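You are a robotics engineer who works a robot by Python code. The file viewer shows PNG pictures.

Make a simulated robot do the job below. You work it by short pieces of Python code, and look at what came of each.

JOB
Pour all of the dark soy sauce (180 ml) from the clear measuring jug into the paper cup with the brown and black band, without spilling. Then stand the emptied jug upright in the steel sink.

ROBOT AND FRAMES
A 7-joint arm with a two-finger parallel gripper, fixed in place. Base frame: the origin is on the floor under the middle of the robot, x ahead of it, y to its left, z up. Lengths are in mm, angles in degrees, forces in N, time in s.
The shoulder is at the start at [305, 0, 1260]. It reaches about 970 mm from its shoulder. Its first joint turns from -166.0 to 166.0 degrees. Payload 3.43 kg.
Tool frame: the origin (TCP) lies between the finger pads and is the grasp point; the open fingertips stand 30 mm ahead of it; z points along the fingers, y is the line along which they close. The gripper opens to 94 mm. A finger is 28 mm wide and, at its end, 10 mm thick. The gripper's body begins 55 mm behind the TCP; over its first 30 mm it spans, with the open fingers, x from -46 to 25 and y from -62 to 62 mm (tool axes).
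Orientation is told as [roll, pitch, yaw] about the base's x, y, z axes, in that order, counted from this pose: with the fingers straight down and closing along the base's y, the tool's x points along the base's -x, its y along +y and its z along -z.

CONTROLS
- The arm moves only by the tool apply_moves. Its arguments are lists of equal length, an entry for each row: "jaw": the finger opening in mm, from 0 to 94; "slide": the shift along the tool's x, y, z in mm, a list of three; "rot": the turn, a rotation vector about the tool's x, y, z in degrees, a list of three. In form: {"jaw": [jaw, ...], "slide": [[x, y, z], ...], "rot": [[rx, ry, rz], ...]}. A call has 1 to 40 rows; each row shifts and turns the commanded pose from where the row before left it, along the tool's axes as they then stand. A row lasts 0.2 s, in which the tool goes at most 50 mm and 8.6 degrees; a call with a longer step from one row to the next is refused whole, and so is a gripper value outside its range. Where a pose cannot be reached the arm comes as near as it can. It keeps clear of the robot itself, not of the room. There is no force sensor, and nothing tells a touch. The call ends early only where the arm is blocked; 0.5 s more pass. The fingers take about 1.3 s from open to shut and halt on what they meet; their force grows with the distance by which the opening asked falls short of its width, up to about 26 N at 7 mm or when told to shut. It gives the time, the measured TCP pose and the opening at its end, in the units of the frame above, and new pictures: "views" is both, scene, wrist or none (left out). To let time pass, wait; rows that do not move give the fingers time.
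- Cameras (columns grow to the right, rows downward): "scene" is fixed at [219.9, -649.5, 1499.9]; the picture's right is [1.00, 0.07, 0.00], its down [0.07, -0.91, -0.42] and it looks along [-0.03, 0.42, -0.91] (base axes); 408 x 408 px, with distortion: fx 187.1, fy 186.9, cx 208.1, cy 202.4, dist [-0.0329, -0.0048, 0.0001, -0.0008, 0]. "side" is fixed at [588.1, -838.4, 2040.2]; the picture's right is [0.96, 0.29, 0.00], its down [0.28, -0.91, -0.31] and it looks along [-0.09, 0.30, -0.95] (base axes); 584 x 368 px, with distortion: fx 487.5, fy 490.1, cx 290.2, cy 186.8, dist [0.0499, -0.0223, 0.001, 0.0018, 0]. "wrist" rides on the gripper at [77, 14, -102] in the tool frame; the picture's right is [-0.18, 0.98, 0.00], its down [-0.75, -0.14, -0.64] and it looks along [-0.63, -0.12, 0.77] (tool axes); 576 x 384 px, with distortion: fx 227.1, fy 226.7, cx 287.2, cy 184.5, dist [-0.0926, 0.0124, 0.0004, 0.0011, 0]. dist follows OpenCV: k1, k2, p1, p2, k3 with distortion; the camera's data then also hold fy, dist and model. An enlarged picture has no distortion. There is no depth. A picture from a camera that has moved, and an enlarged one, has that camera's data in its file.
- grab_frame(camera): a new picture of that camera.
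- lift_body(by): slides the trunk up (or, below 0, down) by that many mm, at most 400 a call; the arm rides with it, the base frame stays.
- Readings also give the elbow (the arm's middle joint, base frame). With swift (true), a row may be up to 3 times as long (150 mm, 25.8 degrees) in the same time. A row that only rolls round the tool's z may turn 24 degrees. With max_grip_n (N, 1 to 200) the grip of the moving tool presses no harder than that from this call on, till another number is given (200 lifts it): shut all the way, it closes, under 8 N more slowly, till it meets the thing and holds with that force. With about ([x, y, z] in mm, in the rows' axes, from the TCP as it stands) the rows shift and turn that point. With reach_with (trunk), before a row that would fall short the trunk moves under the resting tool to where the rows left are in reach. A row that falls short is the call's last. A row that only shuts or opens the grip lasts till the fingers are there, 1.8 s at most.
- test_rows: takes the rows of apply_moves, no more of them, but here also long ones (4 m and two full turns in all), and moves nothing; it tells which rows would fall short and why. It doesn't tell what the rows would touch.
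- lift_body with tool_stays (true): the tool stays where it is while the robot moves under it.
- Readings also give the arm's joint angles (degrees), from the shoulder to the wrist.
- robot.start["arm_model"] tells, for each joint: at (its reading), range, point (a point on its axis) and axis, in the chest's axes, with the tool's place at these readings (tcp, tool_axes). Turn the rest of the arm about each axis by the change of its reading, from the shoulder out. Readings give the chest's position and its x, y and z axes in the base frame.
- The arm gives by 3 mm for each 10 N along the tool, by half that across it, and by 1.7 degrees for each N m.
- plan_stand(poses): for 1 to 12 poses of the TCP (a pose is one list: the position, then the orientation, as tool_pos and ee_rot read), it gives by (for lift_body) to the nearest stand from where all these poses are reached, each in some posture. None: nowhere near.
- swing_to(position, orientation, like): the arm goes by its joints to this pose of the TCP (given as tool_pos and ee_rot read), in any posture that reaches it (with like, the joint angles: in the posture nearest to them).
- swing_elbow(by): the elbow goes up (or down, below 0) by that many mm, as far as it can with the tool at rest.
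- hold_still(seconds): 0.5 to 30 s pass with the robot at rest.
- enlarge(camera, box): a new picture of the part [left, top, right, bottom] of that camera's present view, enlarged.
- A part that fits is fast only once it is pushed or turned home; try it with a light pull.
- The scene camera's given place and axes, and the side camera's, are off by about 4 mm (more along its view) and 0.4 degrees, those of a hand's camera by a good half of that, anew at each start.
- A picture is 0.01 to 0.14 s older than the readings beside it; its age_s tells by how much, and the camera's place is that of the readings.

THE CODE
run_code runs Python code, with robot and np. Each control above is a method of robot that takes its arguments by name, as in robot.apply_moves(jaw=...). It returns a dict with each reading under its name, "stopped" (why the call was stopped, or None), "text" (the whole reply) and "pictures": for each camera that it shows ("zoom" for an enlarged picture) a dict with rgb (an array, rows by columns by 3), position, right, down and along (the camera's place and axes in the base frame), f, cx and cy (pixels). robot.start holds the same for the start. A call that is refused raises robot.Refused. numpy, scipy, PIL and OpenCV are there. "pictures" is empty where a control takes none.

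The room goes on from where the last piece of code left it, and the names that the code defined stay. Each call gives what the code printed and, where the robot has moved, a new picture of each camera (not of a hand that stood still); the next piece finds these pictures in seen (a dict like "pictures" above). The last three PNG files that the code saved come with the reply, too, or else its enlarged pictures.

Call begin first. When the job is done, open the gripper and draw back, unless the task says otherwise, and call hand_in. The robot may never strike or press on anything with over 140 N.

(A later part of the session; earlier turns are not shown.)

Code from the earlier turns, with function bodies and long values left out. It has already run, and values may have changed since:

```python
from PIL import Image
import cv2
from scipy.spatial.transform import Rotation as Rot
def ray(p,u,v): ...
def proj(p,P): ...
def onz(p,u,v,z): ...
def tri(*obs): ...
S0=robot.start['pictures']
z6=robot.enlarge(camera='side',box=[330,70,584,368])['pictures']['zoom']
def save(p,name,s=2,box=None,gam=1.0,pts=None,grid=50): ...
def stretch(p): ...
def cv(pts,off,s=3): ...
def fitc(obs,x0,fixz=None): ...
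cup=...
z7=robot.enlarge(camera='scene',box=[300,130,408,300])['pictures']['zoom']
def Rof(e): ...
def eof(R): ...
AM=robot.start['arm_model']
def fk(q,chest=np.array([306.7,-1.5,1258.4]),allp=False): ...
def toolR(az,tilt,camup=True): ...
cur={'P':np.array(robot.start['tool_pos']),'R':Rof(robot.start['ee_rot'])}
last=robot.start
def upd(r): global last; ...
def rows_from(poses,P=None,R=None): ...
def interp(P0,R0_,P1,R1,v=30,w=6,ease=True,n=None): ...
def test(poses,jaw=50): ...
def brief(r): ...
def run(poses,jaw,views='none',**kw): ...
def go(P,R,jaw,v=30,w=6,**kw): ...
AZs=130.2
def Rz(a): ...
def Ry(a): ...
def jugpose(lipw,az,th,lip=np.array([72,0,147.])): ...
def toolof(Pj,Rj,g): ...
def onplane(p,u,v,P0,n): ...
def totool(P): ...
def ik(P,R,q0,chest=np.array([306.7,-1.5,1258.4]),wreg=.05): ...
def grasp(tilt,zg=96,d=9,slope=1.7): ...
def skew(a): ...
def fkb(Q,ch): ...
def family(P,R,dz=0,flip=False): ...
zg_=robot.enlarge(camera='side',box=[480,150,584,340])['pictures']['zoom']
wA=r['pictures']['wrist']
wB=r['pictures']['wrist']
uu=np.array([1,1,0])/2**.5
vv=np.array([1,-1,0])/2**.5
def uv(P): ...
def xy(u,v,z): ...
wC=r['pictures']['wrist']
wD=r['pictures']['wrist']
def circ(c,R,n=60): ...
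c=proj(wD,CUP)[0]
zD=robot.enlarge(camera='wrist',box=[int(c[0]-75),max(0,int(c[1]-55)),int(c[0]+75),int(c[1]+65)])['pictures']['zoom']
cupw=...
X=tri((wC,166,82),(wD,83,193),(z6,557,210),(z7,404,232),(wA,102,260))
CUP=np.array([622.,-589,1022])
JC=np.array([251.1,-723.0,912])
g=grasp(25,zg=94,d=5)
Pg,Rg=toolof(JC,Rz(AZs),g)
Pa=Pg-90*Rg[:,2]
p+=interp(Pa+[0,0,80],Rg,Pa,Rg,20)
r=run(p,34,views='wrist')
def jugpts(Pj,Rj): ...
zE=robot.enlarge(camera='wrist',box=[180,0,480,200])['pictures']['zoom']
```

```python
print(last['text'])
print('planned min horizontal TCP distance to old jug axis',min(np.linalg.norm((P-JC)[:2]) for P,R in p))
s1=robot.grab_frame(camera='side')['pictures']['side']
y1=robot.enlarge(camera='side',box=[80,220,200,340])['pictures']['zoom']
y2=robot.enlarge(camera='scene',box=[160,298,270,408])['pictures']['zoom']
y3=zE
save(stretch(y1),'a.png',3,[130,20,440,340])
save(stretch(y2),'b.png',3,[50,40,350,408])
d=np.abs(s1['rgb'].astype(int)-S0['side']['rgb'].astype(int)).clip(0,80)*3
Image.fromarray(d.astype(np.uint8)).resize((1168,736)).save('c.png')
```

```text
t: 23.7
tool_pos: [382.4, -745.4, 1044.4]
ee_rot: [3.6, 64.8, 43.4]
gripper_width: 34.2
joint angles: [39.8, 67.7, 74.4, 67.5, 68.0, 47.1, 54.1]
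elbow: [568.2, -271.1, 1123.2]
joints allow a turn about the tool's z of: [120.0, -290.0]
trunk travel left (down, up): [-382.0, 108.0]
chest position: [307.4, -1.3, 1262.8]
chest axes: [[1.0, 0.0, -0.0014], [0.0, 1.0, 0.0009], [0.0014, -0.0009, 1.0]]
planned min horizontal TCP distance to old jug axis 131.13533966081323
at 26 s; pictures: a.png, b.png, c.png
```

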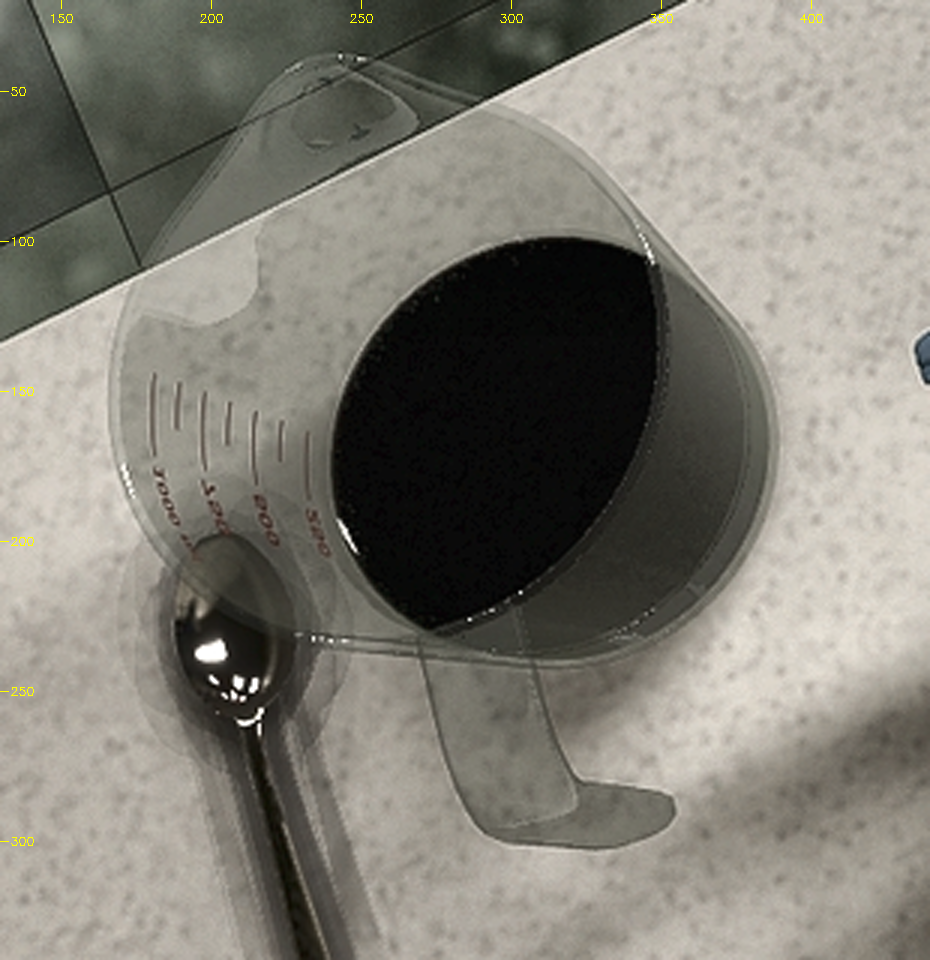

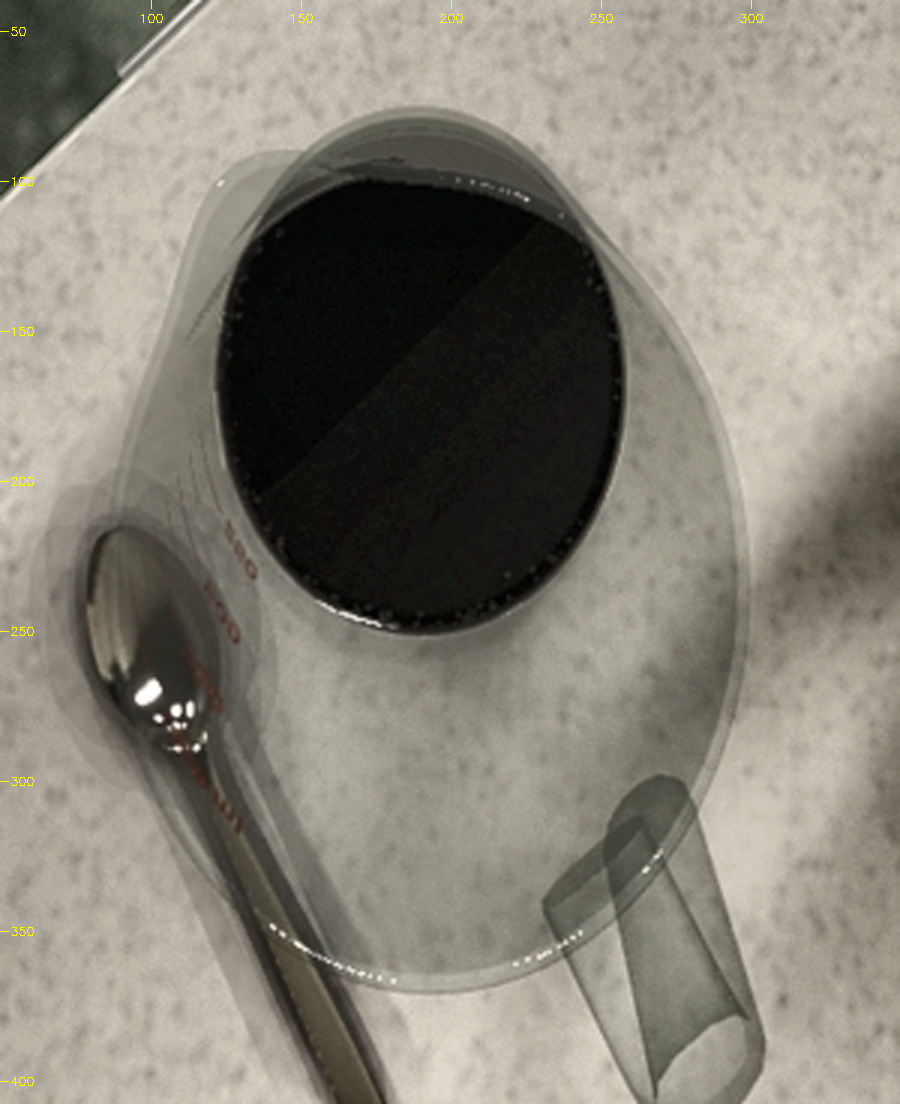

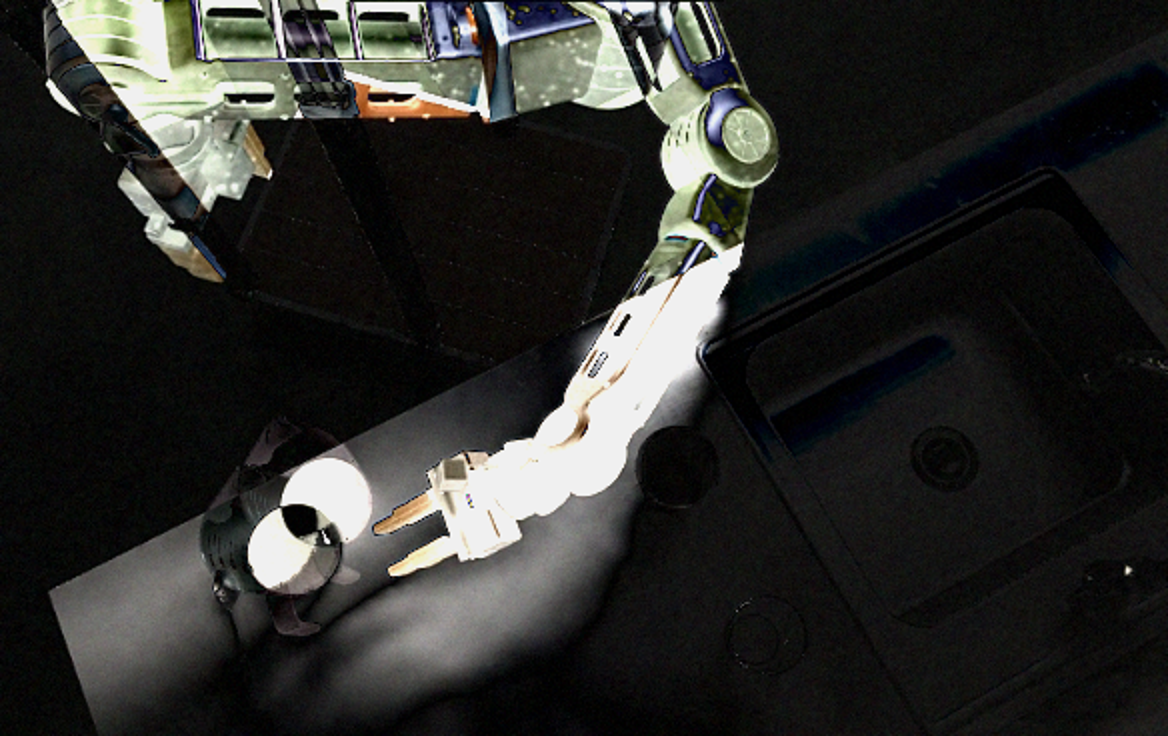

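```python
rim2=[(y1,cv([(107,390),(125,490),(180,580),(250,625),(370,641),(460,630),(560,575),(640,460),(668,340),(650,235),(590,158),(510,110),(140,268)],(130,20))),
(y2,cv([(750,600),(735,470),(680,335),(725,750),(650,885),(560,960),(430,994),(300,955),(200,850),(115,510)],(50,40))),
(y3,cv([(376,120),(395,60),(450,15),(400,190),(500,245),(620,264),(720,255),(830,212)],(0,0),2))]
base2=[(y1,cv([(778,430),(760,530),(700,610),(620,655),(540,664),(745,330)],(130,20))),(y2,cv([(415,105),(320,135),(510,135),(560,185)],(50,40))),(y3,cv([(620,608),(680,580),(715,535)],(0,0),2))]
print(fitc(rim2,[230,-780,1057,60]),fitc(rim2,[230,-780,1057,60],1057),fitc(base2,[230,-780,912,49]),fitc(base2,[230,-780,912,49],912))
c=fitc(rim2,[230,-780,1057,60])[0]
sp=tri((y1,*cv([(325,55)],(130,20))[0]),(y2,*cv([(235,165)],(50,40))[0]));print('spout',sp,np.degrees(np.arctan2(*(sp[0]-c[:3])[[1,0]])))
ht=tri((y1,*cv([(640,812)],(130,20))[0]),(y2,*cv([(655,815)],(50,40))[0]),(y3,167,238));print('handle tip',ht,np.degrees(np.arctan2(*(c[:3]-ht[0])[[1,0]])),np.linalg.norm((ht[0]-c[:3])[:2]))
hu=tri((y1,*cv([(530,805)],(130,20))[0]),(y2,*cv([(705,1065)],(50,40))[0]),(y3,128,122));print('handle top',hu,np.degrees(np.arctan2(*(c[:3]-hu[0])[[1,0]])),np.linalg.norm((hu[0]-c[:3])[:2]))
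```

```text
(array([ 235.8, -781.5, 1056.1,   59.7]), 1.53) (array([ 236.2, -781.1, -278. ,   59.7]), 1.6) (array([ 236.1, -780.6,  919.2,   50.2]), 1.61) (array([ 235.2, -780.9,  912. ,   49.3]), 1.85)
spout (array([ 194.8, -722.8, 1057.8]), [0.4, 0.4]) 124.92959089357907
handle tip (array([ 293.7, -854.6,  948.9]), [2.9, 0.9, 2.3]) 128.37582386566615 93.2019991450443
handle top (array([ 292.3, -858.1, 1032.6]), [1.7, 1.8, 1.7]) 126.38823807935366 95.15883287912654
at 26 s; pictures: none, as the robot has not moved
```

```python
for q4 in (2,5,10,15,20,25,30,35,40,50):
    q=np.array(AM['at']);q[3]=q4;pts=fk(q,allp=True)[2];print(q4,round(np.linalg.norm(pts[5]-pts[1]),1),end='; ')
print()
JC=np.array([235.7,-781.3,912]);AZs=126.5
for tilt,d in ((25,5),(25,10),(22,9),(20,10),(15,10)):
    g=grasp(tilt,zg=95,d=d);Pg,Rg=toolof(JC,Rz(AZs),g);W=Pg-205*Rg[:,2]
    print(tilt,d,Pg,W,np.linalg.norm((W-[305.3,0,0])[:2]))
    r=robot.plan_stand(poses=[list(Pg)+list(eof(Rg)),list(Pg-60*Rg[:,2])+list(eof(Rg))]);print(r['text'])
```

```text
2 761.2; 5 762.7; 10 763.9; 15 763.7; 20 762.0; 25 758.9; 30 754.4; 35 748.4; 40 741.0; 50 722.0; 
25 5 [ 297.5 -857.2 1009.1] [ 448.4 -748.8 1095.7] 762.3360283665339
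by: None
25 10 [ 301.2 -854.6 1011.2] [ 452.1 -746.1 1097.8] 760.4398912240795
by: None
22 9 [ 300.6 -855.  1010.4] [ 454.8 -743.8 1087.1] 758.6335511396073
by: None
20 10 [ 301.5 -854.4 1010.4] [ 457.5 -741.5 1080.5] 756.9258651137602
by: None
15 10 [ 301.7 -854.2 1009.6] [ 461.8 -737.7 1062.6] 754.0859981558913
by: None
at 26 s; pictures: scene, wrist, side
```

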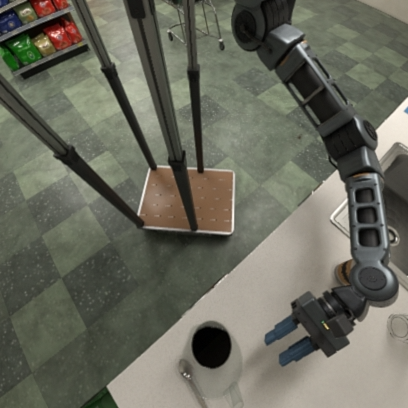

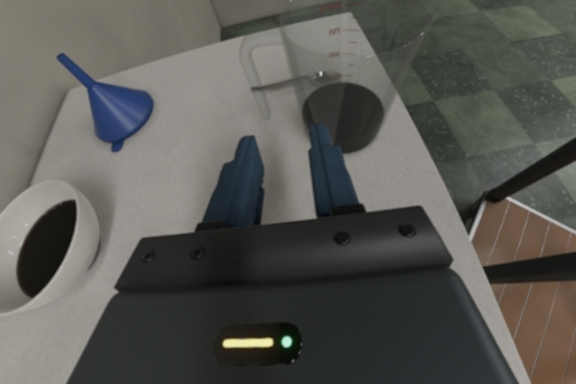

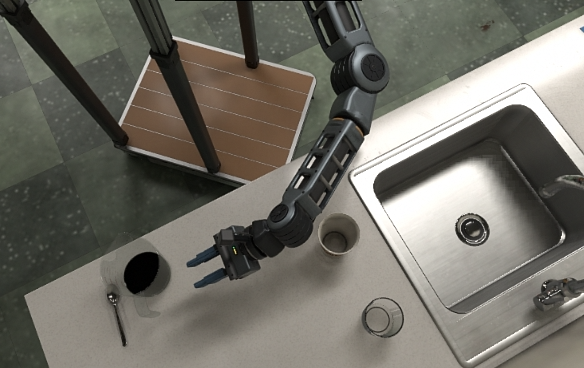

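```python
def grasp(tilt,zg=96,d=9,slope=1.7,yaw=0):
    Rt=Ry(-slope)@toolR(90+yaw,tilt);bar=np.array([-97.3-(zg-80)*.03,0,zg]);return (bar-d*Rt[:,2],Rt)
def clear(g,jaw=12):
    pts=[[x,y,z] for x in np.linspace(-46,25,15) for y in np.linspace(-47,47,20) for z in (-55,-65,-85)]
    fin=[[x,jaw/2+(10+(30-z)/85*10+ (4 if z<8 else 0)),z] for x in(-14,0,14) for z in np.linspace(-50,30,17)]
    o=[]
    for L in (pts,fin):
        L=np.array(L)@g[1].T+g[0];r=np.linalg.norm(L[:,:2],axis=1)-(49.4+10.4*np.clip(L[:,2],0,145)/145);dz=L[:,2]-146
        o.append(round(np.where(dz>0,np.hypot(np.maximum(r,0),dz),r).min(),1))
    return o
for tilt in (15,25):
  for yaw in (0,3,6,9,12,15):
    g=grasp(tilt,zg=95,d=10,yaw=yaw);Pg,Rg=toolof(JC,Rz(AZs),g);W=Pg-205*Rg[:,2]
    r=robot.plan_stand(poses=[list(Pg)+list(eof(Rg)),list(Pg-60*Rg[:,2])+list(eof(Rg))])
    print(tilt,yaw,round(np.linalg.norm((W-[305.3,0,0])[:2])),clear(g,28),r['text'])
```

```text
15 0 754 [np.float64(17.4), np.float64(9.5)] by: None
15 3 744 [np.float64(13.6), np.float64(8.7)] by: None
15 6 735 [np.float64(9.7), np.float64(7.6)] by: None
15 9 726 [np.float64(5.9), np.float64(6.3)] by: -200.0
15 12 717 [np.float64(2.0), np.float64(4.7)] by: -200.0
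15 15 709 [np.float64(-1.8), np.float64(2.8)] by: -200.0
25 0 760 [np.float64(11.4), np.float64(9.0)] by: None
25 3 751 [np.float64(7.9), np.float64(8.1)] by: None
25 6 743 [np.float64(4.4), np.float64(6.9)] by: None
25 9 734 [np.float64(1.1), np.float64(5.5)] by: None
25 12 726 [np.float64(-1.4), np.float64(3.8)] by: None
25 15 718 [np.float64(-4.9), np.float64(1.8)] by: -100.0
at 26 s; pictures: scene, wrist, side
```

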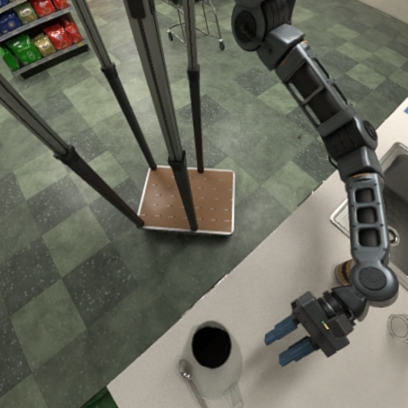

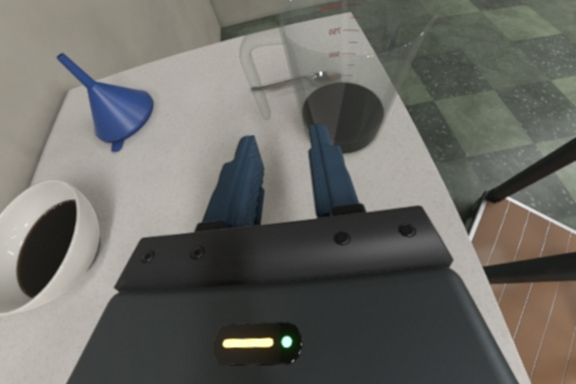

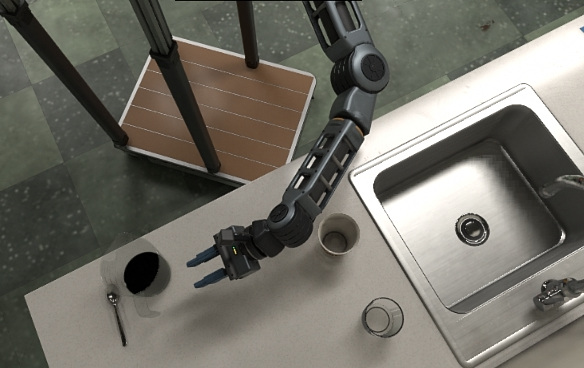

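```python
r=robot.lift_body(by=-175,tool_stays=True);upd(r);print(r['text'])
for tilt in (15,20):
  for yaw in (0,2,4,6,9):
    g=grasp(tilt,zg=95,d=10,yaw=yaw);Pg,Rg=toolof(JC,Rz(AZs),g)
    print(tilt,yaw,end=' ');test([(Pg-70*Rg[:,2],Rg),(Pg-35*Rg[:,2],Rg),(Pg,Rg),(Pg+[0,0,25],Rg)],30)
```

```text
t: 29.2
tool_pos: [382.2, -744.7, 1045.8]
ee_rot: [3.6, 64.8, 43.4]
gripper_width: 34.2
joint angles: [39.5, 82.2, 70.6, 71.2, 65.3, 51.8, 40.3]
elbow: [592.2, -283.1, 1049.2]
trunk travel left (down, up): [-207.0, 283.0]
chest position: [306.5, -1.4, 1090.4]
chest axes: [[1.0, 0.0, -0.0014], [0.0, 1.0, 0.0009], [0.0014, -0.0009, 1.0]]
15 0 every row is in reach
15 2 every row is in reach
15 4 every row is in reach
15 6 every row is in reach
15 9 every row is in reach
20 0 every row is in reach
20 2 every row is in reach
20 4 every row is in reach
20 6 every row is in reach
20 9 every row is in reach
at 29 s; pictures: scene, wrist, side
```

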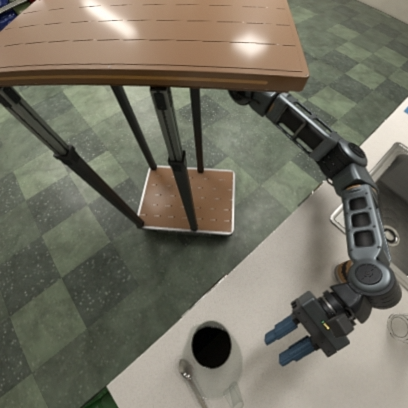

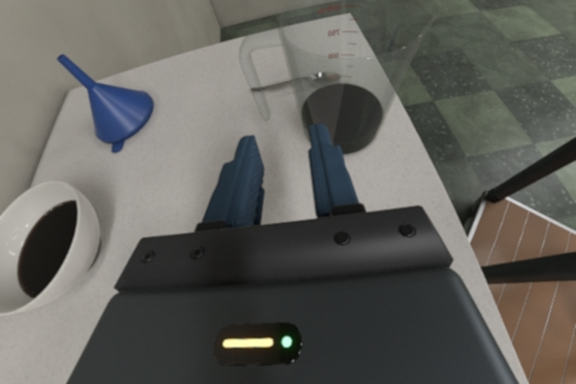

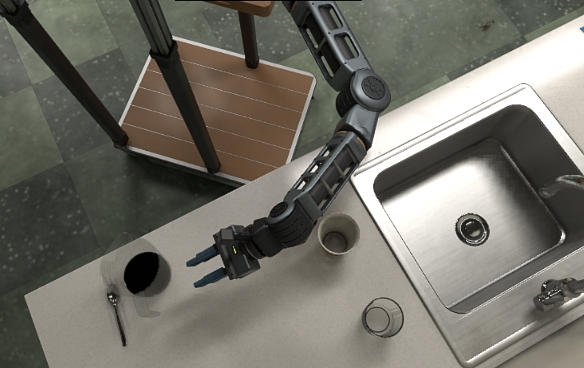

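```python
g=grasp(21,zg=95,d=8,yaw=1);Pg,Rg=toolof(JC,Rz(AZs),g);print(clear(g,30),Pg)
Pa=Pg-65*Rg[:,2]
test([(Pa,Rg),(Pg,Rg),(Pg+[0,0,25],Rg)],30)
r=go(Pa,Rg,30,v=12,w=3)
zE=robot.enlarge(camera='wrist',box=[180,0,480,200])['pictures']['zoom']
y1=robot.enlarge(camera='side',box=[100,230,250,340])['pictures']['zoom']
save(stretch(zE),'a.png',2,pts=jugpts(JC,Rz(AZs)));save(stretch(y1),'b.png',2,pts=jugpts(JC,Rz(AZs))+[np.array([cur['P']+cur['R'][:,2]*s for s in range(0,120,4)])])
```

```text
[np.float64(11.3), np.float64(7.7)] [ 299.8 -855.4 1009.9]
every row is in reach
t 31.7 pos [346.3, -819.7, 1032.0] rot [4.9, 68.9, 42.1] w 30.1 q [55.0, 81.7, 64.6, 46.3, 59.7, 56.1, 56.5] elb [508.7, -349.0, 1047.8] stopped None
at 32 s; pictures: scene, wrist, side, a.png, b.png
```

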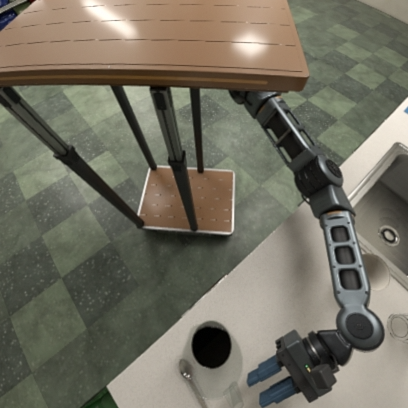

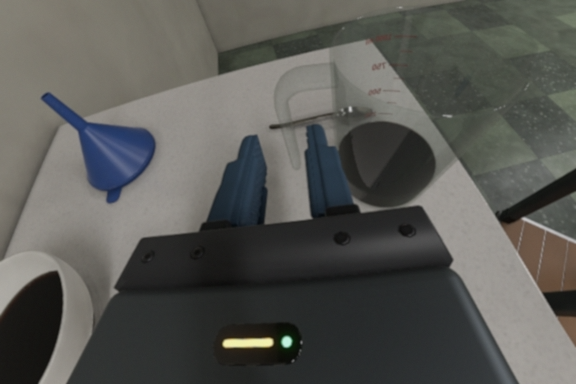

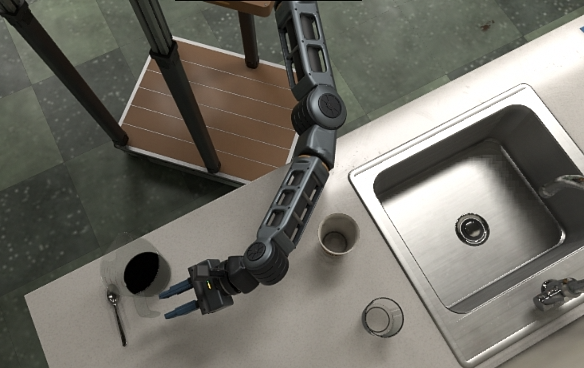

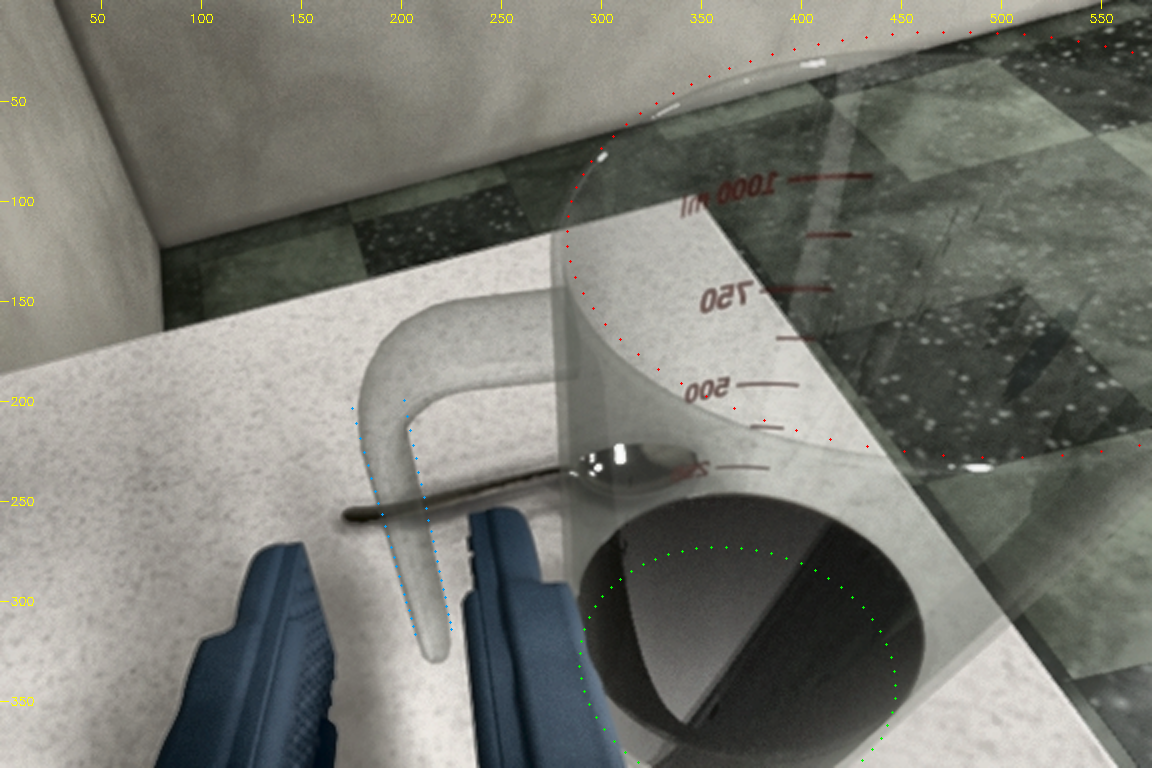

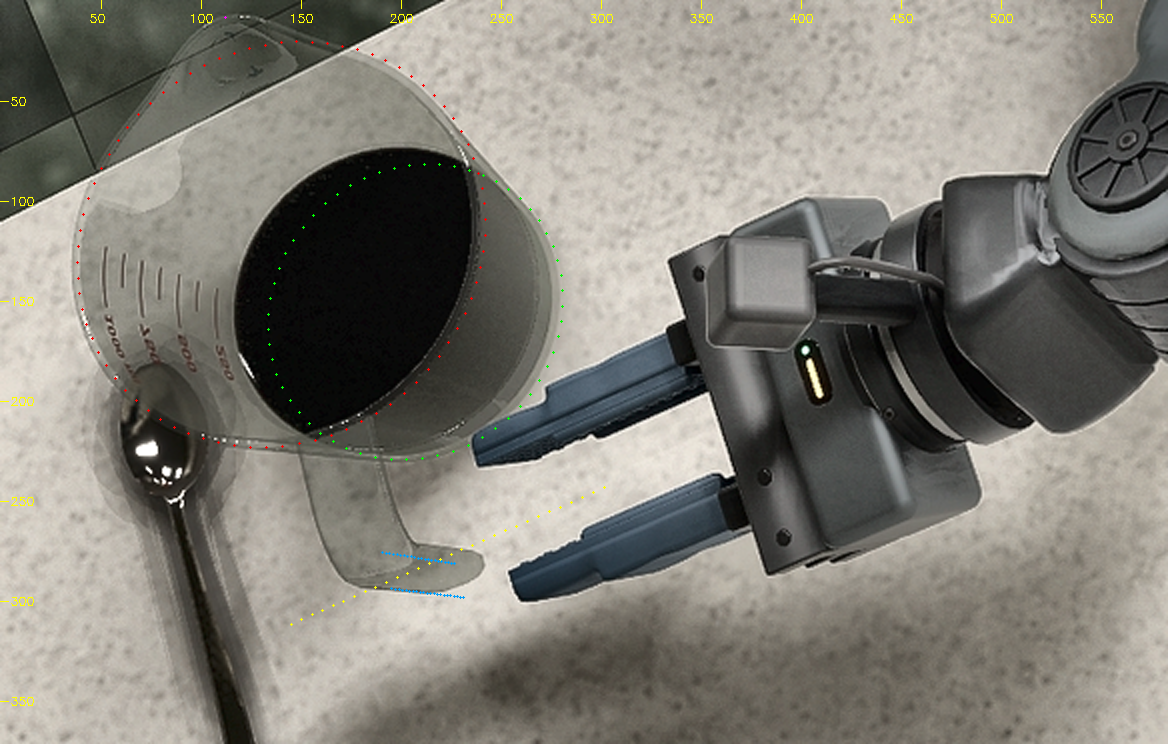

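```python
r=go(Pg,Rg,30,v=8,w=3);print('err',totool(Pg))
zE=robot.enlarge(camera='wrist',box=[180,60,480,260])['pictures']['zoom']
y1=robot.enlarge(camera='side',box=[90,230,240,340])['pictures']['zoom']
save(stretch(zE),'a.png',2,pts=jugpts(JC,Rz(AZs)));save(stretch(y1),'b.png',2,pts=jugpts(JC,Rz(AZs)))
```

```text
t 34.5 pos [301.4, -854.4, 1009.5] rot [4.8, 68.9, 42.2] w 30.1 q [66.0, 82.9, 62.7, 30.3, 58.2, 56.7, 64.0] elb [436.0, -380.6, 1057.2] stopped None
err [1.  0.2 1.6]
at 35 s; pictures: scene, wrist, side, a.png, b.png
```

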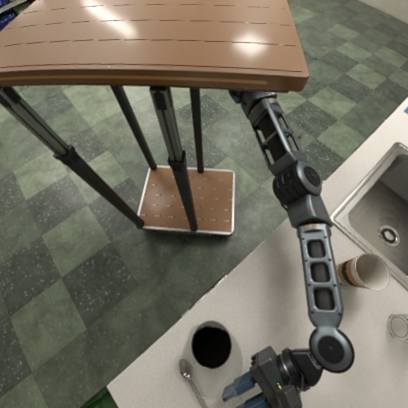

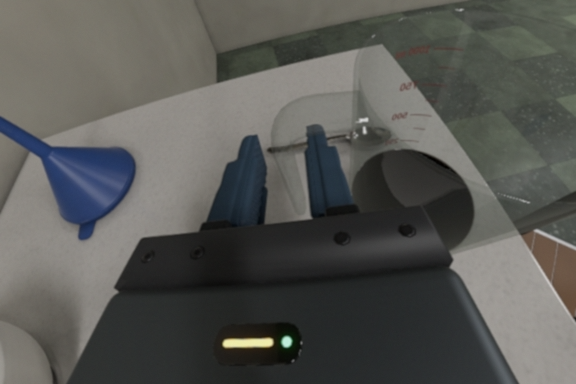

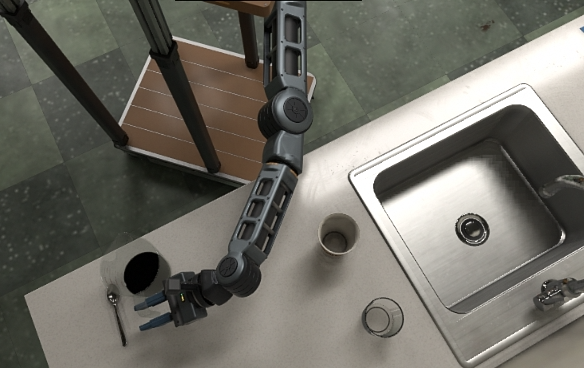

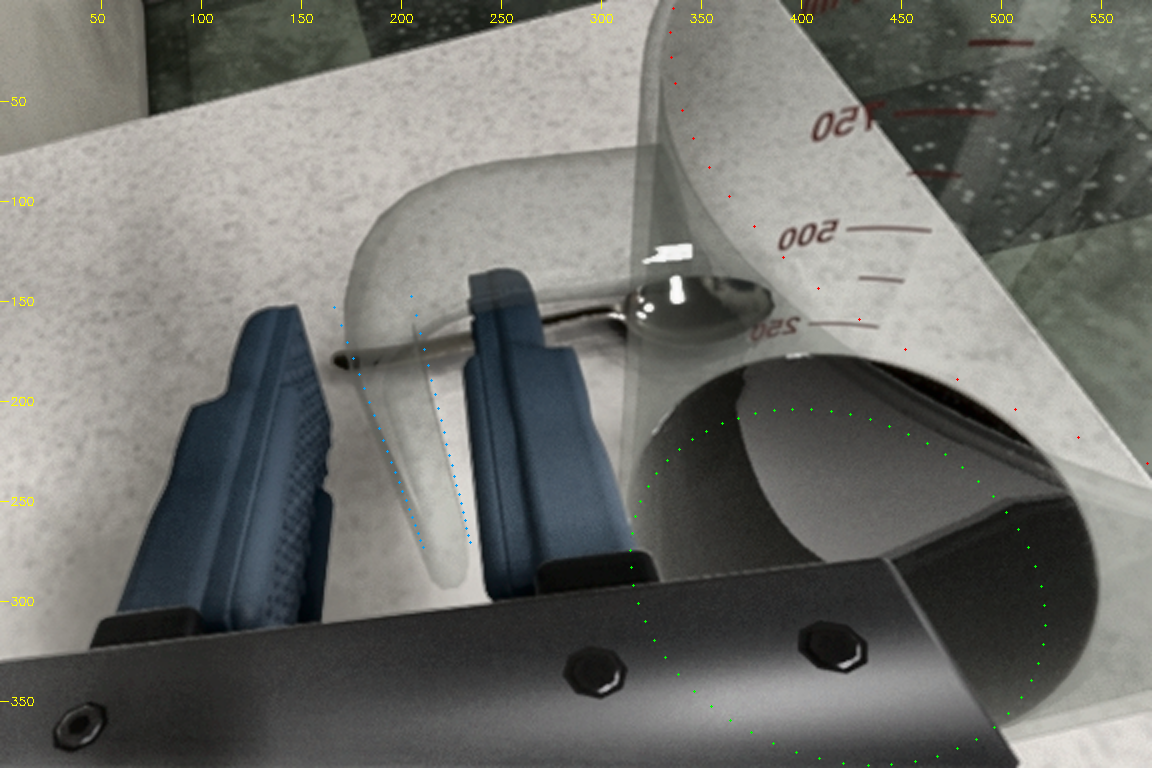

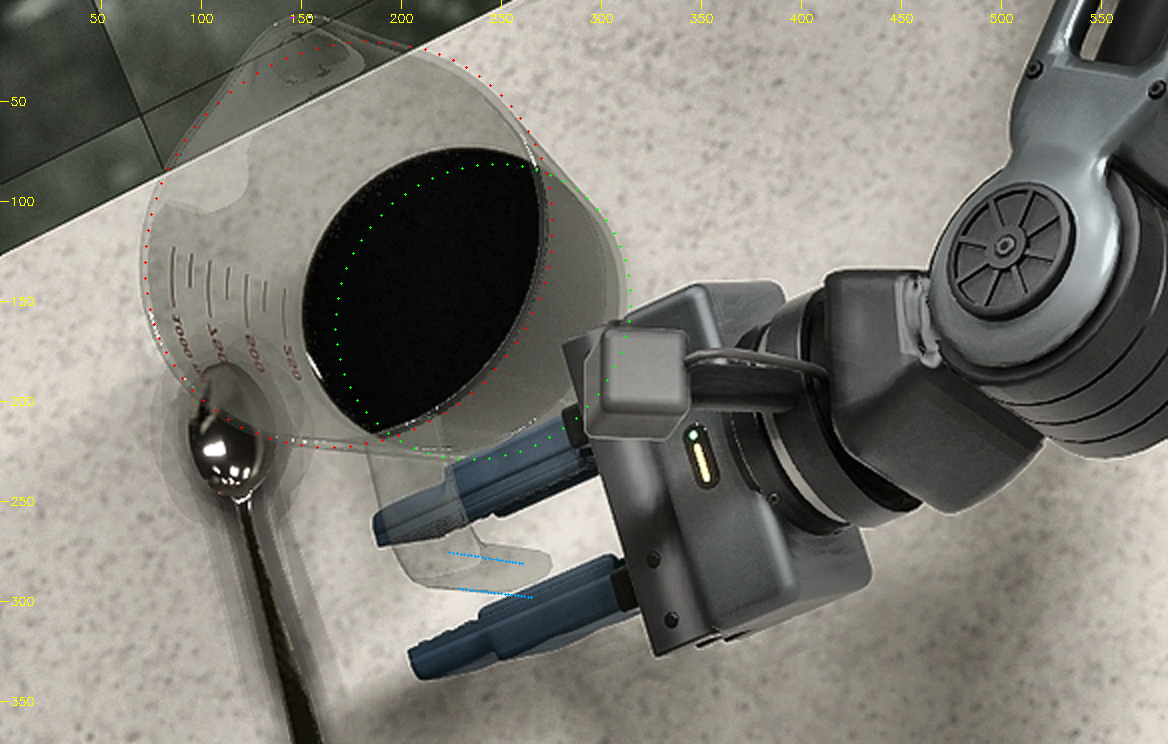

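```python
def tp(p,u,v,ax,val): return totool(onplane(p,u,v,cur['P']+cur['R'][:,ax]*val,cur['R'][:,ax]))
print('ridge start R',tp(zE,466/2,368/2,0,14),'tip R',tp(zE,470/2,275/2,0,14),'ridge start L',tp(zE,285/2,400/2,1,-15),'low ridge L',tp(zE,330/2,492/2,1,-15),'tip L',tp(zE,297/2,308/2,1,-15),tp(zE,330/2,430/2,1,-15))
for z in (80,95,110): print(totool(JC+Rz(AZs)@np.array([-97.3-(z-80)*.03,0,z])))
```

```text
ridge start R [14.  11.8 -1.9] tip R [14.  14.4 28.1] ridge start L [ 15.4 -15.   -4.9] low ridge L [ -9.7 -15.    3.1] tip L [ 17.8 -15.   19.2] [ -6.  -15.   16.4]
[-13.    0.2  15. ]
[1.  0.2 9.6]
[15.   0.2  4.2]
at 35 s; pictures: none, as the robot has not moved
```

```python
Z=[0,0,0]
r=robot.apply_moves(jaw=[22,16,0,0,0],slide=[Z]*5,rot=[Z]*5);upd(r);brief(r)
r=robot.hold_still(seconds=0.7);upd(r);brief(r)
wG=robot.grab_frame(camera='wrist')['pictures']['wrist']
zG=robot.enlarge(camera='wrist',box=[230,0,576,260])['pictures']['zoom']
y1=robot.enlarge(camera='side',box=[90,230,240,340])['pictures']['zoom']
gJ=(Rz(AZs).T@(cur['P']-JC),Rz(AZs).T@cur['R']);PG0,RG0=cur['P'].copy(),cur['R'].copy()
save(stretch(zG),'a.png',2,pts=jugpts(JC,Rz(AZs)));save(stretch(y1),'b.png',2,pts=jugpts(JC,Rz(AZs)))
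```

```text
t 36.5 pos [301.2, -854.2, 1009.8] rot [5.5, 69.0, 42.8] w 13.2 q [65.9, 82.9, 62.7, 30.4, 58.2, 56.7, 63.7] elb [436.0, -380.6, 1057.2] stopped None
t 37.2 pos [301.1, -854.1, 1009.8] rot [5.5, 69.0, 42.8] w 13.2 q [65.9, 82.9, 62.7, 30.4, 58.2, 56.7, 63.8] elb [436.0, -380.6, 1057.2] stopped None
at 37 s; pictures: scene, wrist, side, a.png, b.png
```

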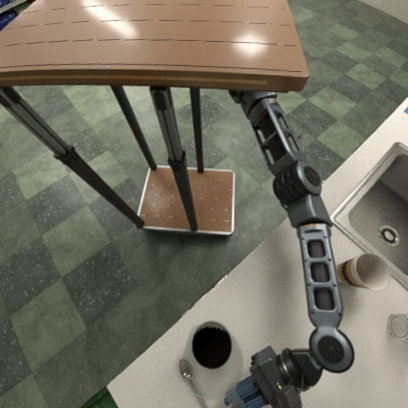

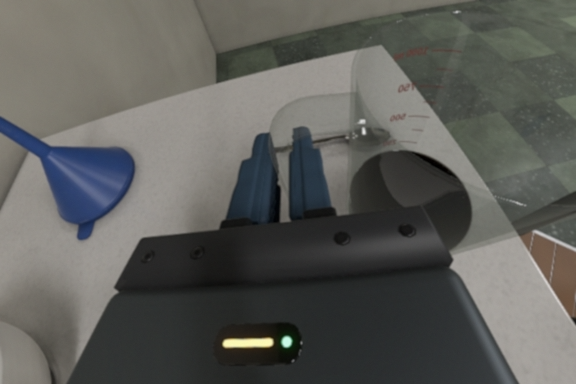

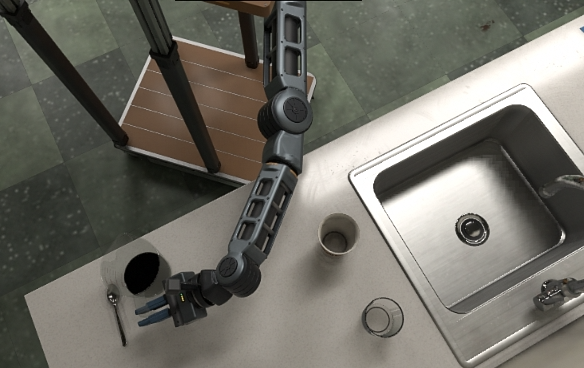

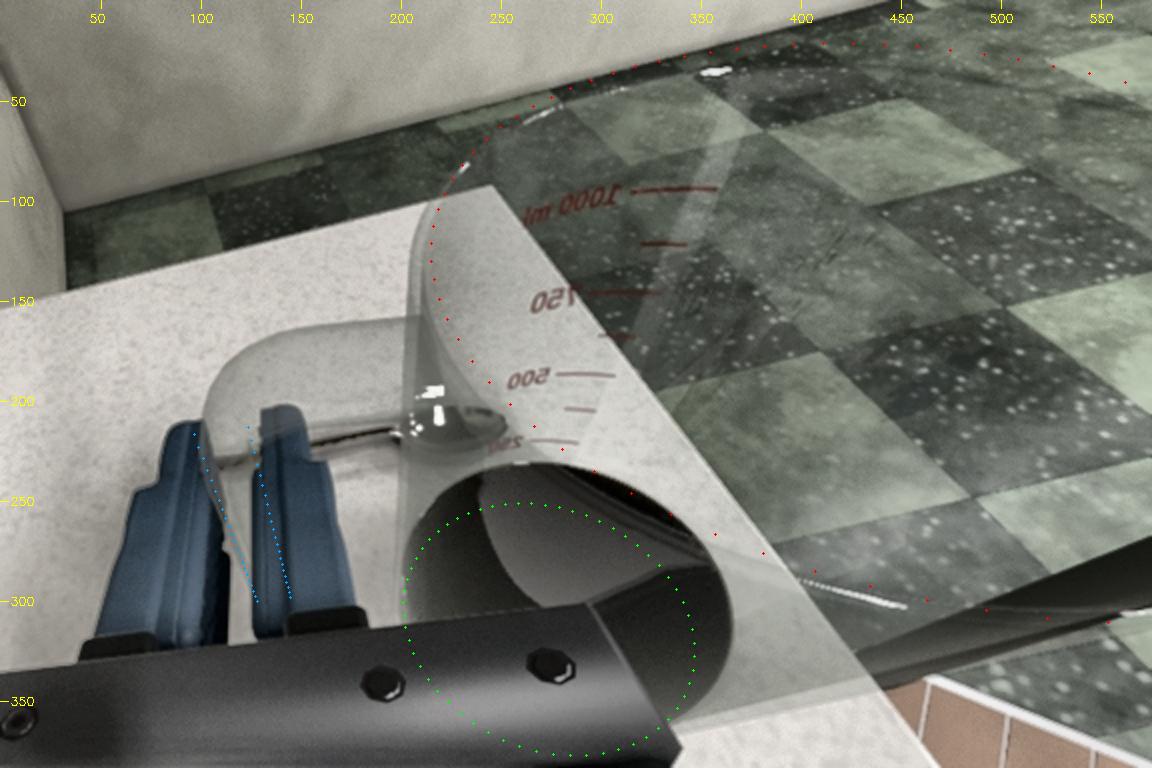

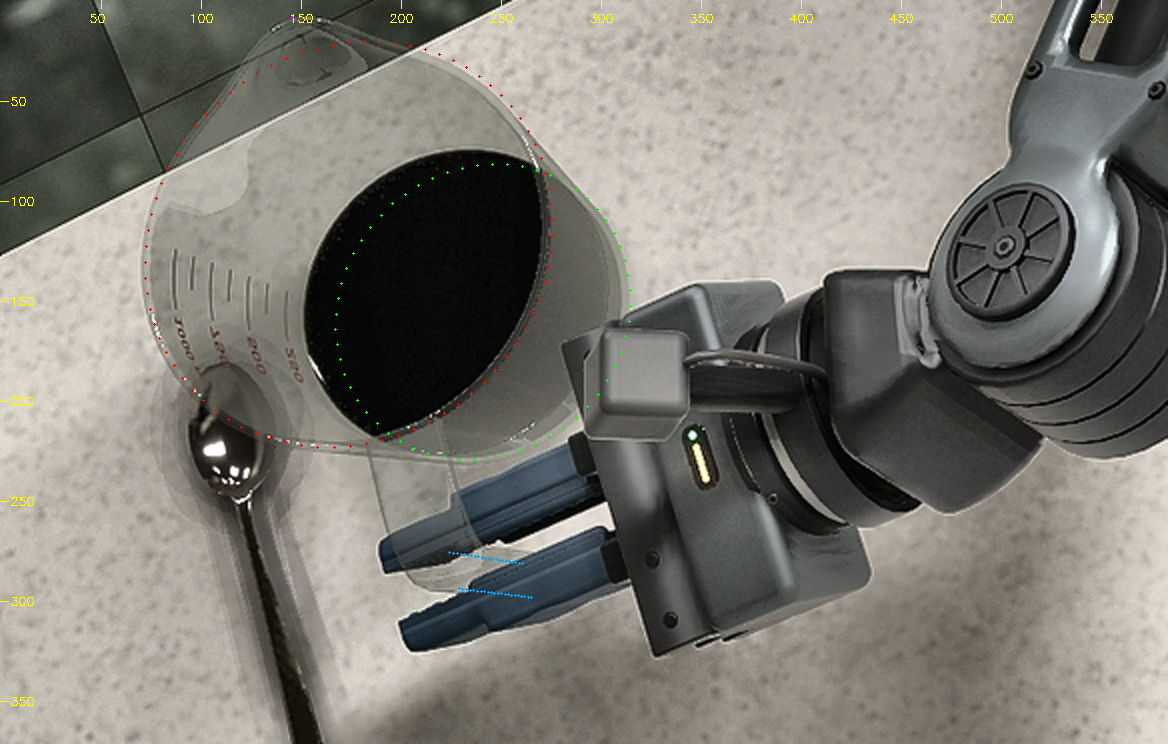

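```python
r=go(cur['P']+[3,6,27],cur['R'],0,v=5)
r=robot.hold_still(seconds=1.0);upd(r);brief(r)
def jugnow(g=None):
    g=gJ if g is None else g
    Rj=cur['R']@g[1].T;return cur['P']-Rj@g[0],Rj
zH=robot.enlarge(camera='wrist',box=[230,0,576,260])['pictures']['zoom']
y1=robot.enlarge(camera='side',box=[90,220,240,330])['pictures']['zoom']
save(stretch(zH),'a.png',2,pts=jugpts(*jugnow()));save(stretch(y1),'b.png',2,pts=jugpts(*jugnow()))
```

```text
t 39.5 pos [305.3, -849.7, 1037.5] rot [4.6, 69.0, 41.9] w 13.3 q [63.9, 84.3, 63.4, 34.4, 58.7, 56.5, 60.3] elb [453.4, -376.9, 1067.4] stopped None
t 40.5 pos [305.1, -849.8, 1037.5] rot [4.6, 69.0, 41.9] w 13.3 q [63.9, 84.3, 63.4, 34.4, 58.7, 56.5, 60.3] elb [453.4, -376.9, 1067.4] stopped None
at 40 s; pictures: scene, wrist, side, a.png, b.png
```

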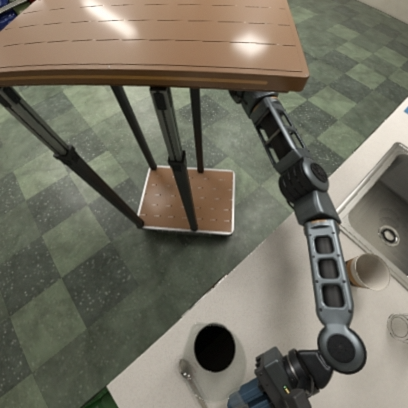

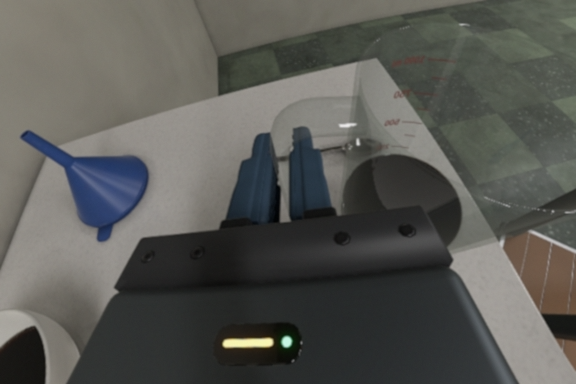

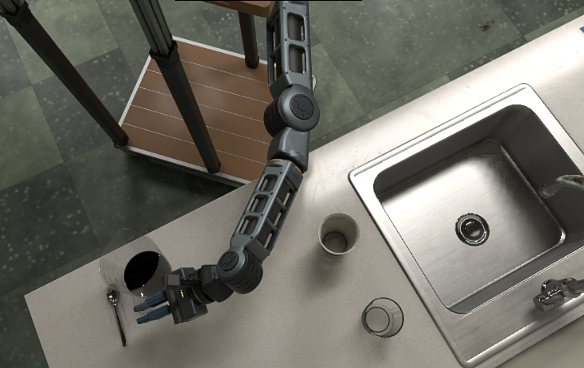

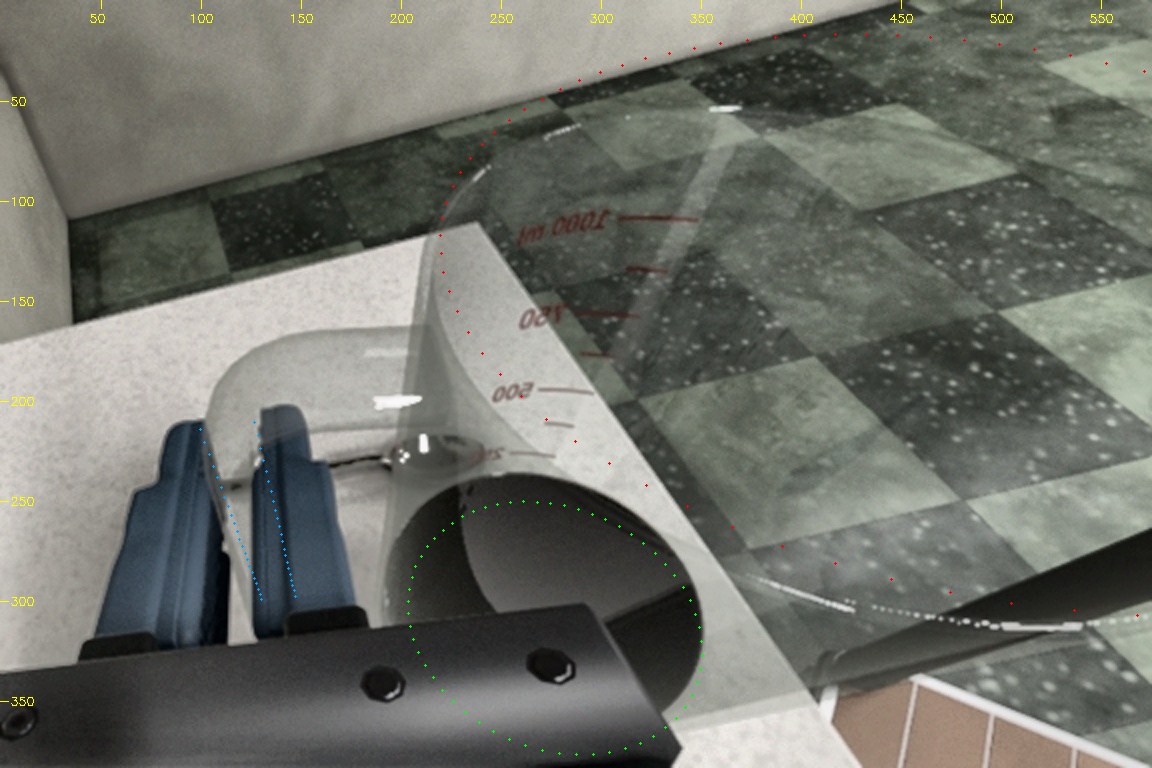

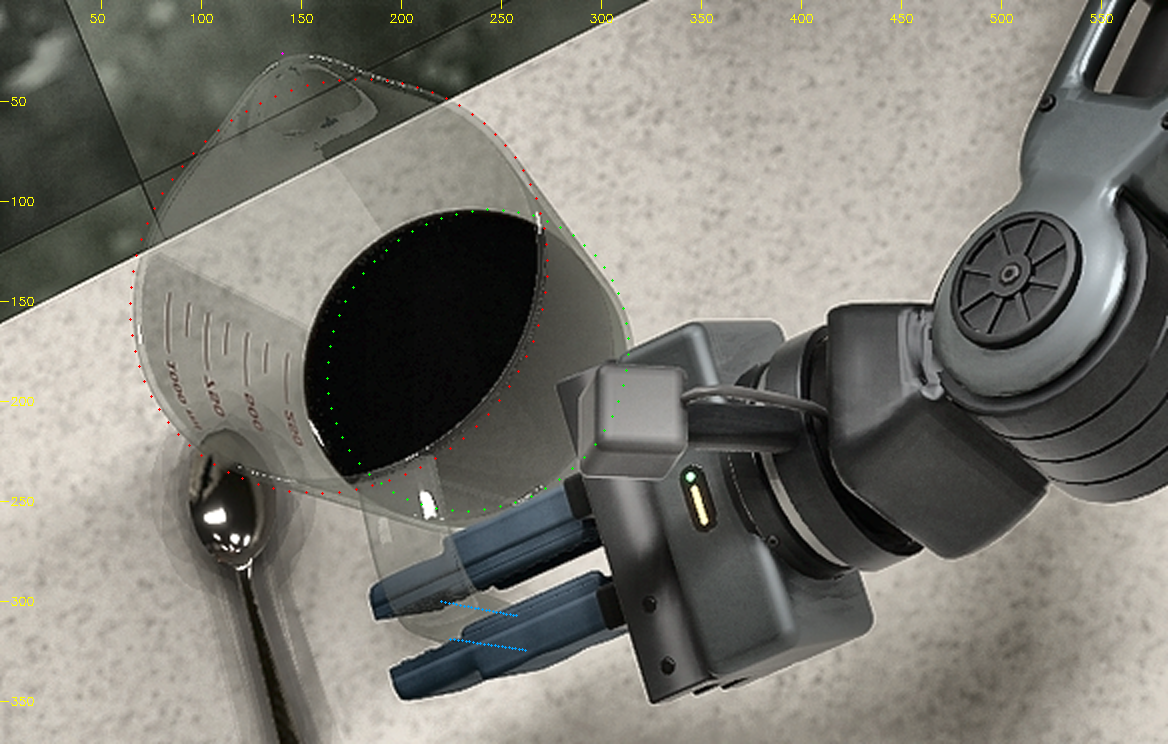

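```python
from scipy.optimize import minimize
from scipy.ndimage import gaussian_filter,map_coordinates,median_filter
def redness(p):
    im=p['rgb'].astype(float)+8
    r=np.log(im[...,0]/(.5*(im[...,1]+im[...,2])))
    r=r-cv2.medianBlur(((r+1)*100).clip(0,255).astype(np.uint8),21)/100.+1
    return np.clip(r-.04,0,.3)
rg=redness(zG);m=np.zeros_like(rg,bool);m[85:228,245:365]=True
ys,xs=np.nonzero((rg>.06)&m);print(len(xs))
Rj0=Rz(AZs);JC0=JC+np.array([.5,-.5,0])
MK=[]
for u,v in zip(xs,ys):
    o,d=ray(zG,u,v);o=Rj0.T@(o-JC0);d=Rj0.T@d
    k=10.4/145;a=d[0]**2+d[1]**2-(k*d[2])**2;R_=49.2+k*o[2];b=2*(o[0]*d[0]+o[1]*d[1]-R_*k*d[2]);c=o[0]**2+o[1]**2-R_**2
    if b*b-4*a*c>0: MK.append(o+d*(-b+np.sqrt(b*b-4*a*c))/(2*a))
MK=np.array(MK);print(MK.min(0),MK.max(0))
gJ=(Rj0.T@(PG0-JC0),Rj0.T@RG0);BAR=np.array([-97.7,0,95])
def gfrom(x):
    Rd=Rot.from_rotvec(np.radians(x[:3])).as_matrix();t=BAR-Rd@BAR+x[3:6]
    return (Rd.T@(gJ[0]-t),Rd.T@gJ[1])
def track(p,x0):
    r=redness(p);best=None
    def cost(x,im):
        Pj,Rj=jugnow(gfrom(x));uv_=proj(p,MK@Rj.T+Pj)
        return -map_coordinates(im,[uv_[:,1],uv_[:,0]],order=1).mean()/im.max()+.002*np.sum(x[3:]**2)
    ims=[gaussian_filter(r,s) for s in (4,2,1)]
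    for dy in (-4,0,4):
        x=np.array(x0,float);x[1]+=dy
        for im in ims: s=minimize(cost,x,args=(im,),method='BFGS',options=dict(eps=.02,maxiter=40));x=s.x
        if best is None or s.fun<best.fun: best=s
    return best.x,round(-best.fun,2)
xj,sc=track(zH,[0,4,0,0,0,0]);print(xj,sc)
r=robot.hold_still(seconds=4);upd(r)
zH=robot.enlarge(camera='wrist',box=[230,0,576,260])['pictures']['zoom']
xj,sc=track(zH,xj);print(xj,sc)
Pj,Rj=jugnow(gfrom(xj));print(Pj,Rot.from_matrix(Rj).as_euler('xyz',degrees=True))
save(stretch(zH),'a.png',2,pts=jugpts(Pj,Rj)+[MK[::8]@Rj.T+Pj])
```

```text
951
[-25.7  50.5  36.5] [ 18.7  58.  124.1]
[-1.2  4.7  1.7  0.2 -0.  -0.3] 0.49
[-1.4  4.6  1.6  0.3 -0.1 -0.3] 0.48
[ 245.1 -784.2  931.3] [ -1.3   5.  128. ]
at 44 s; pictures: scene, wrist, side, a.png
```

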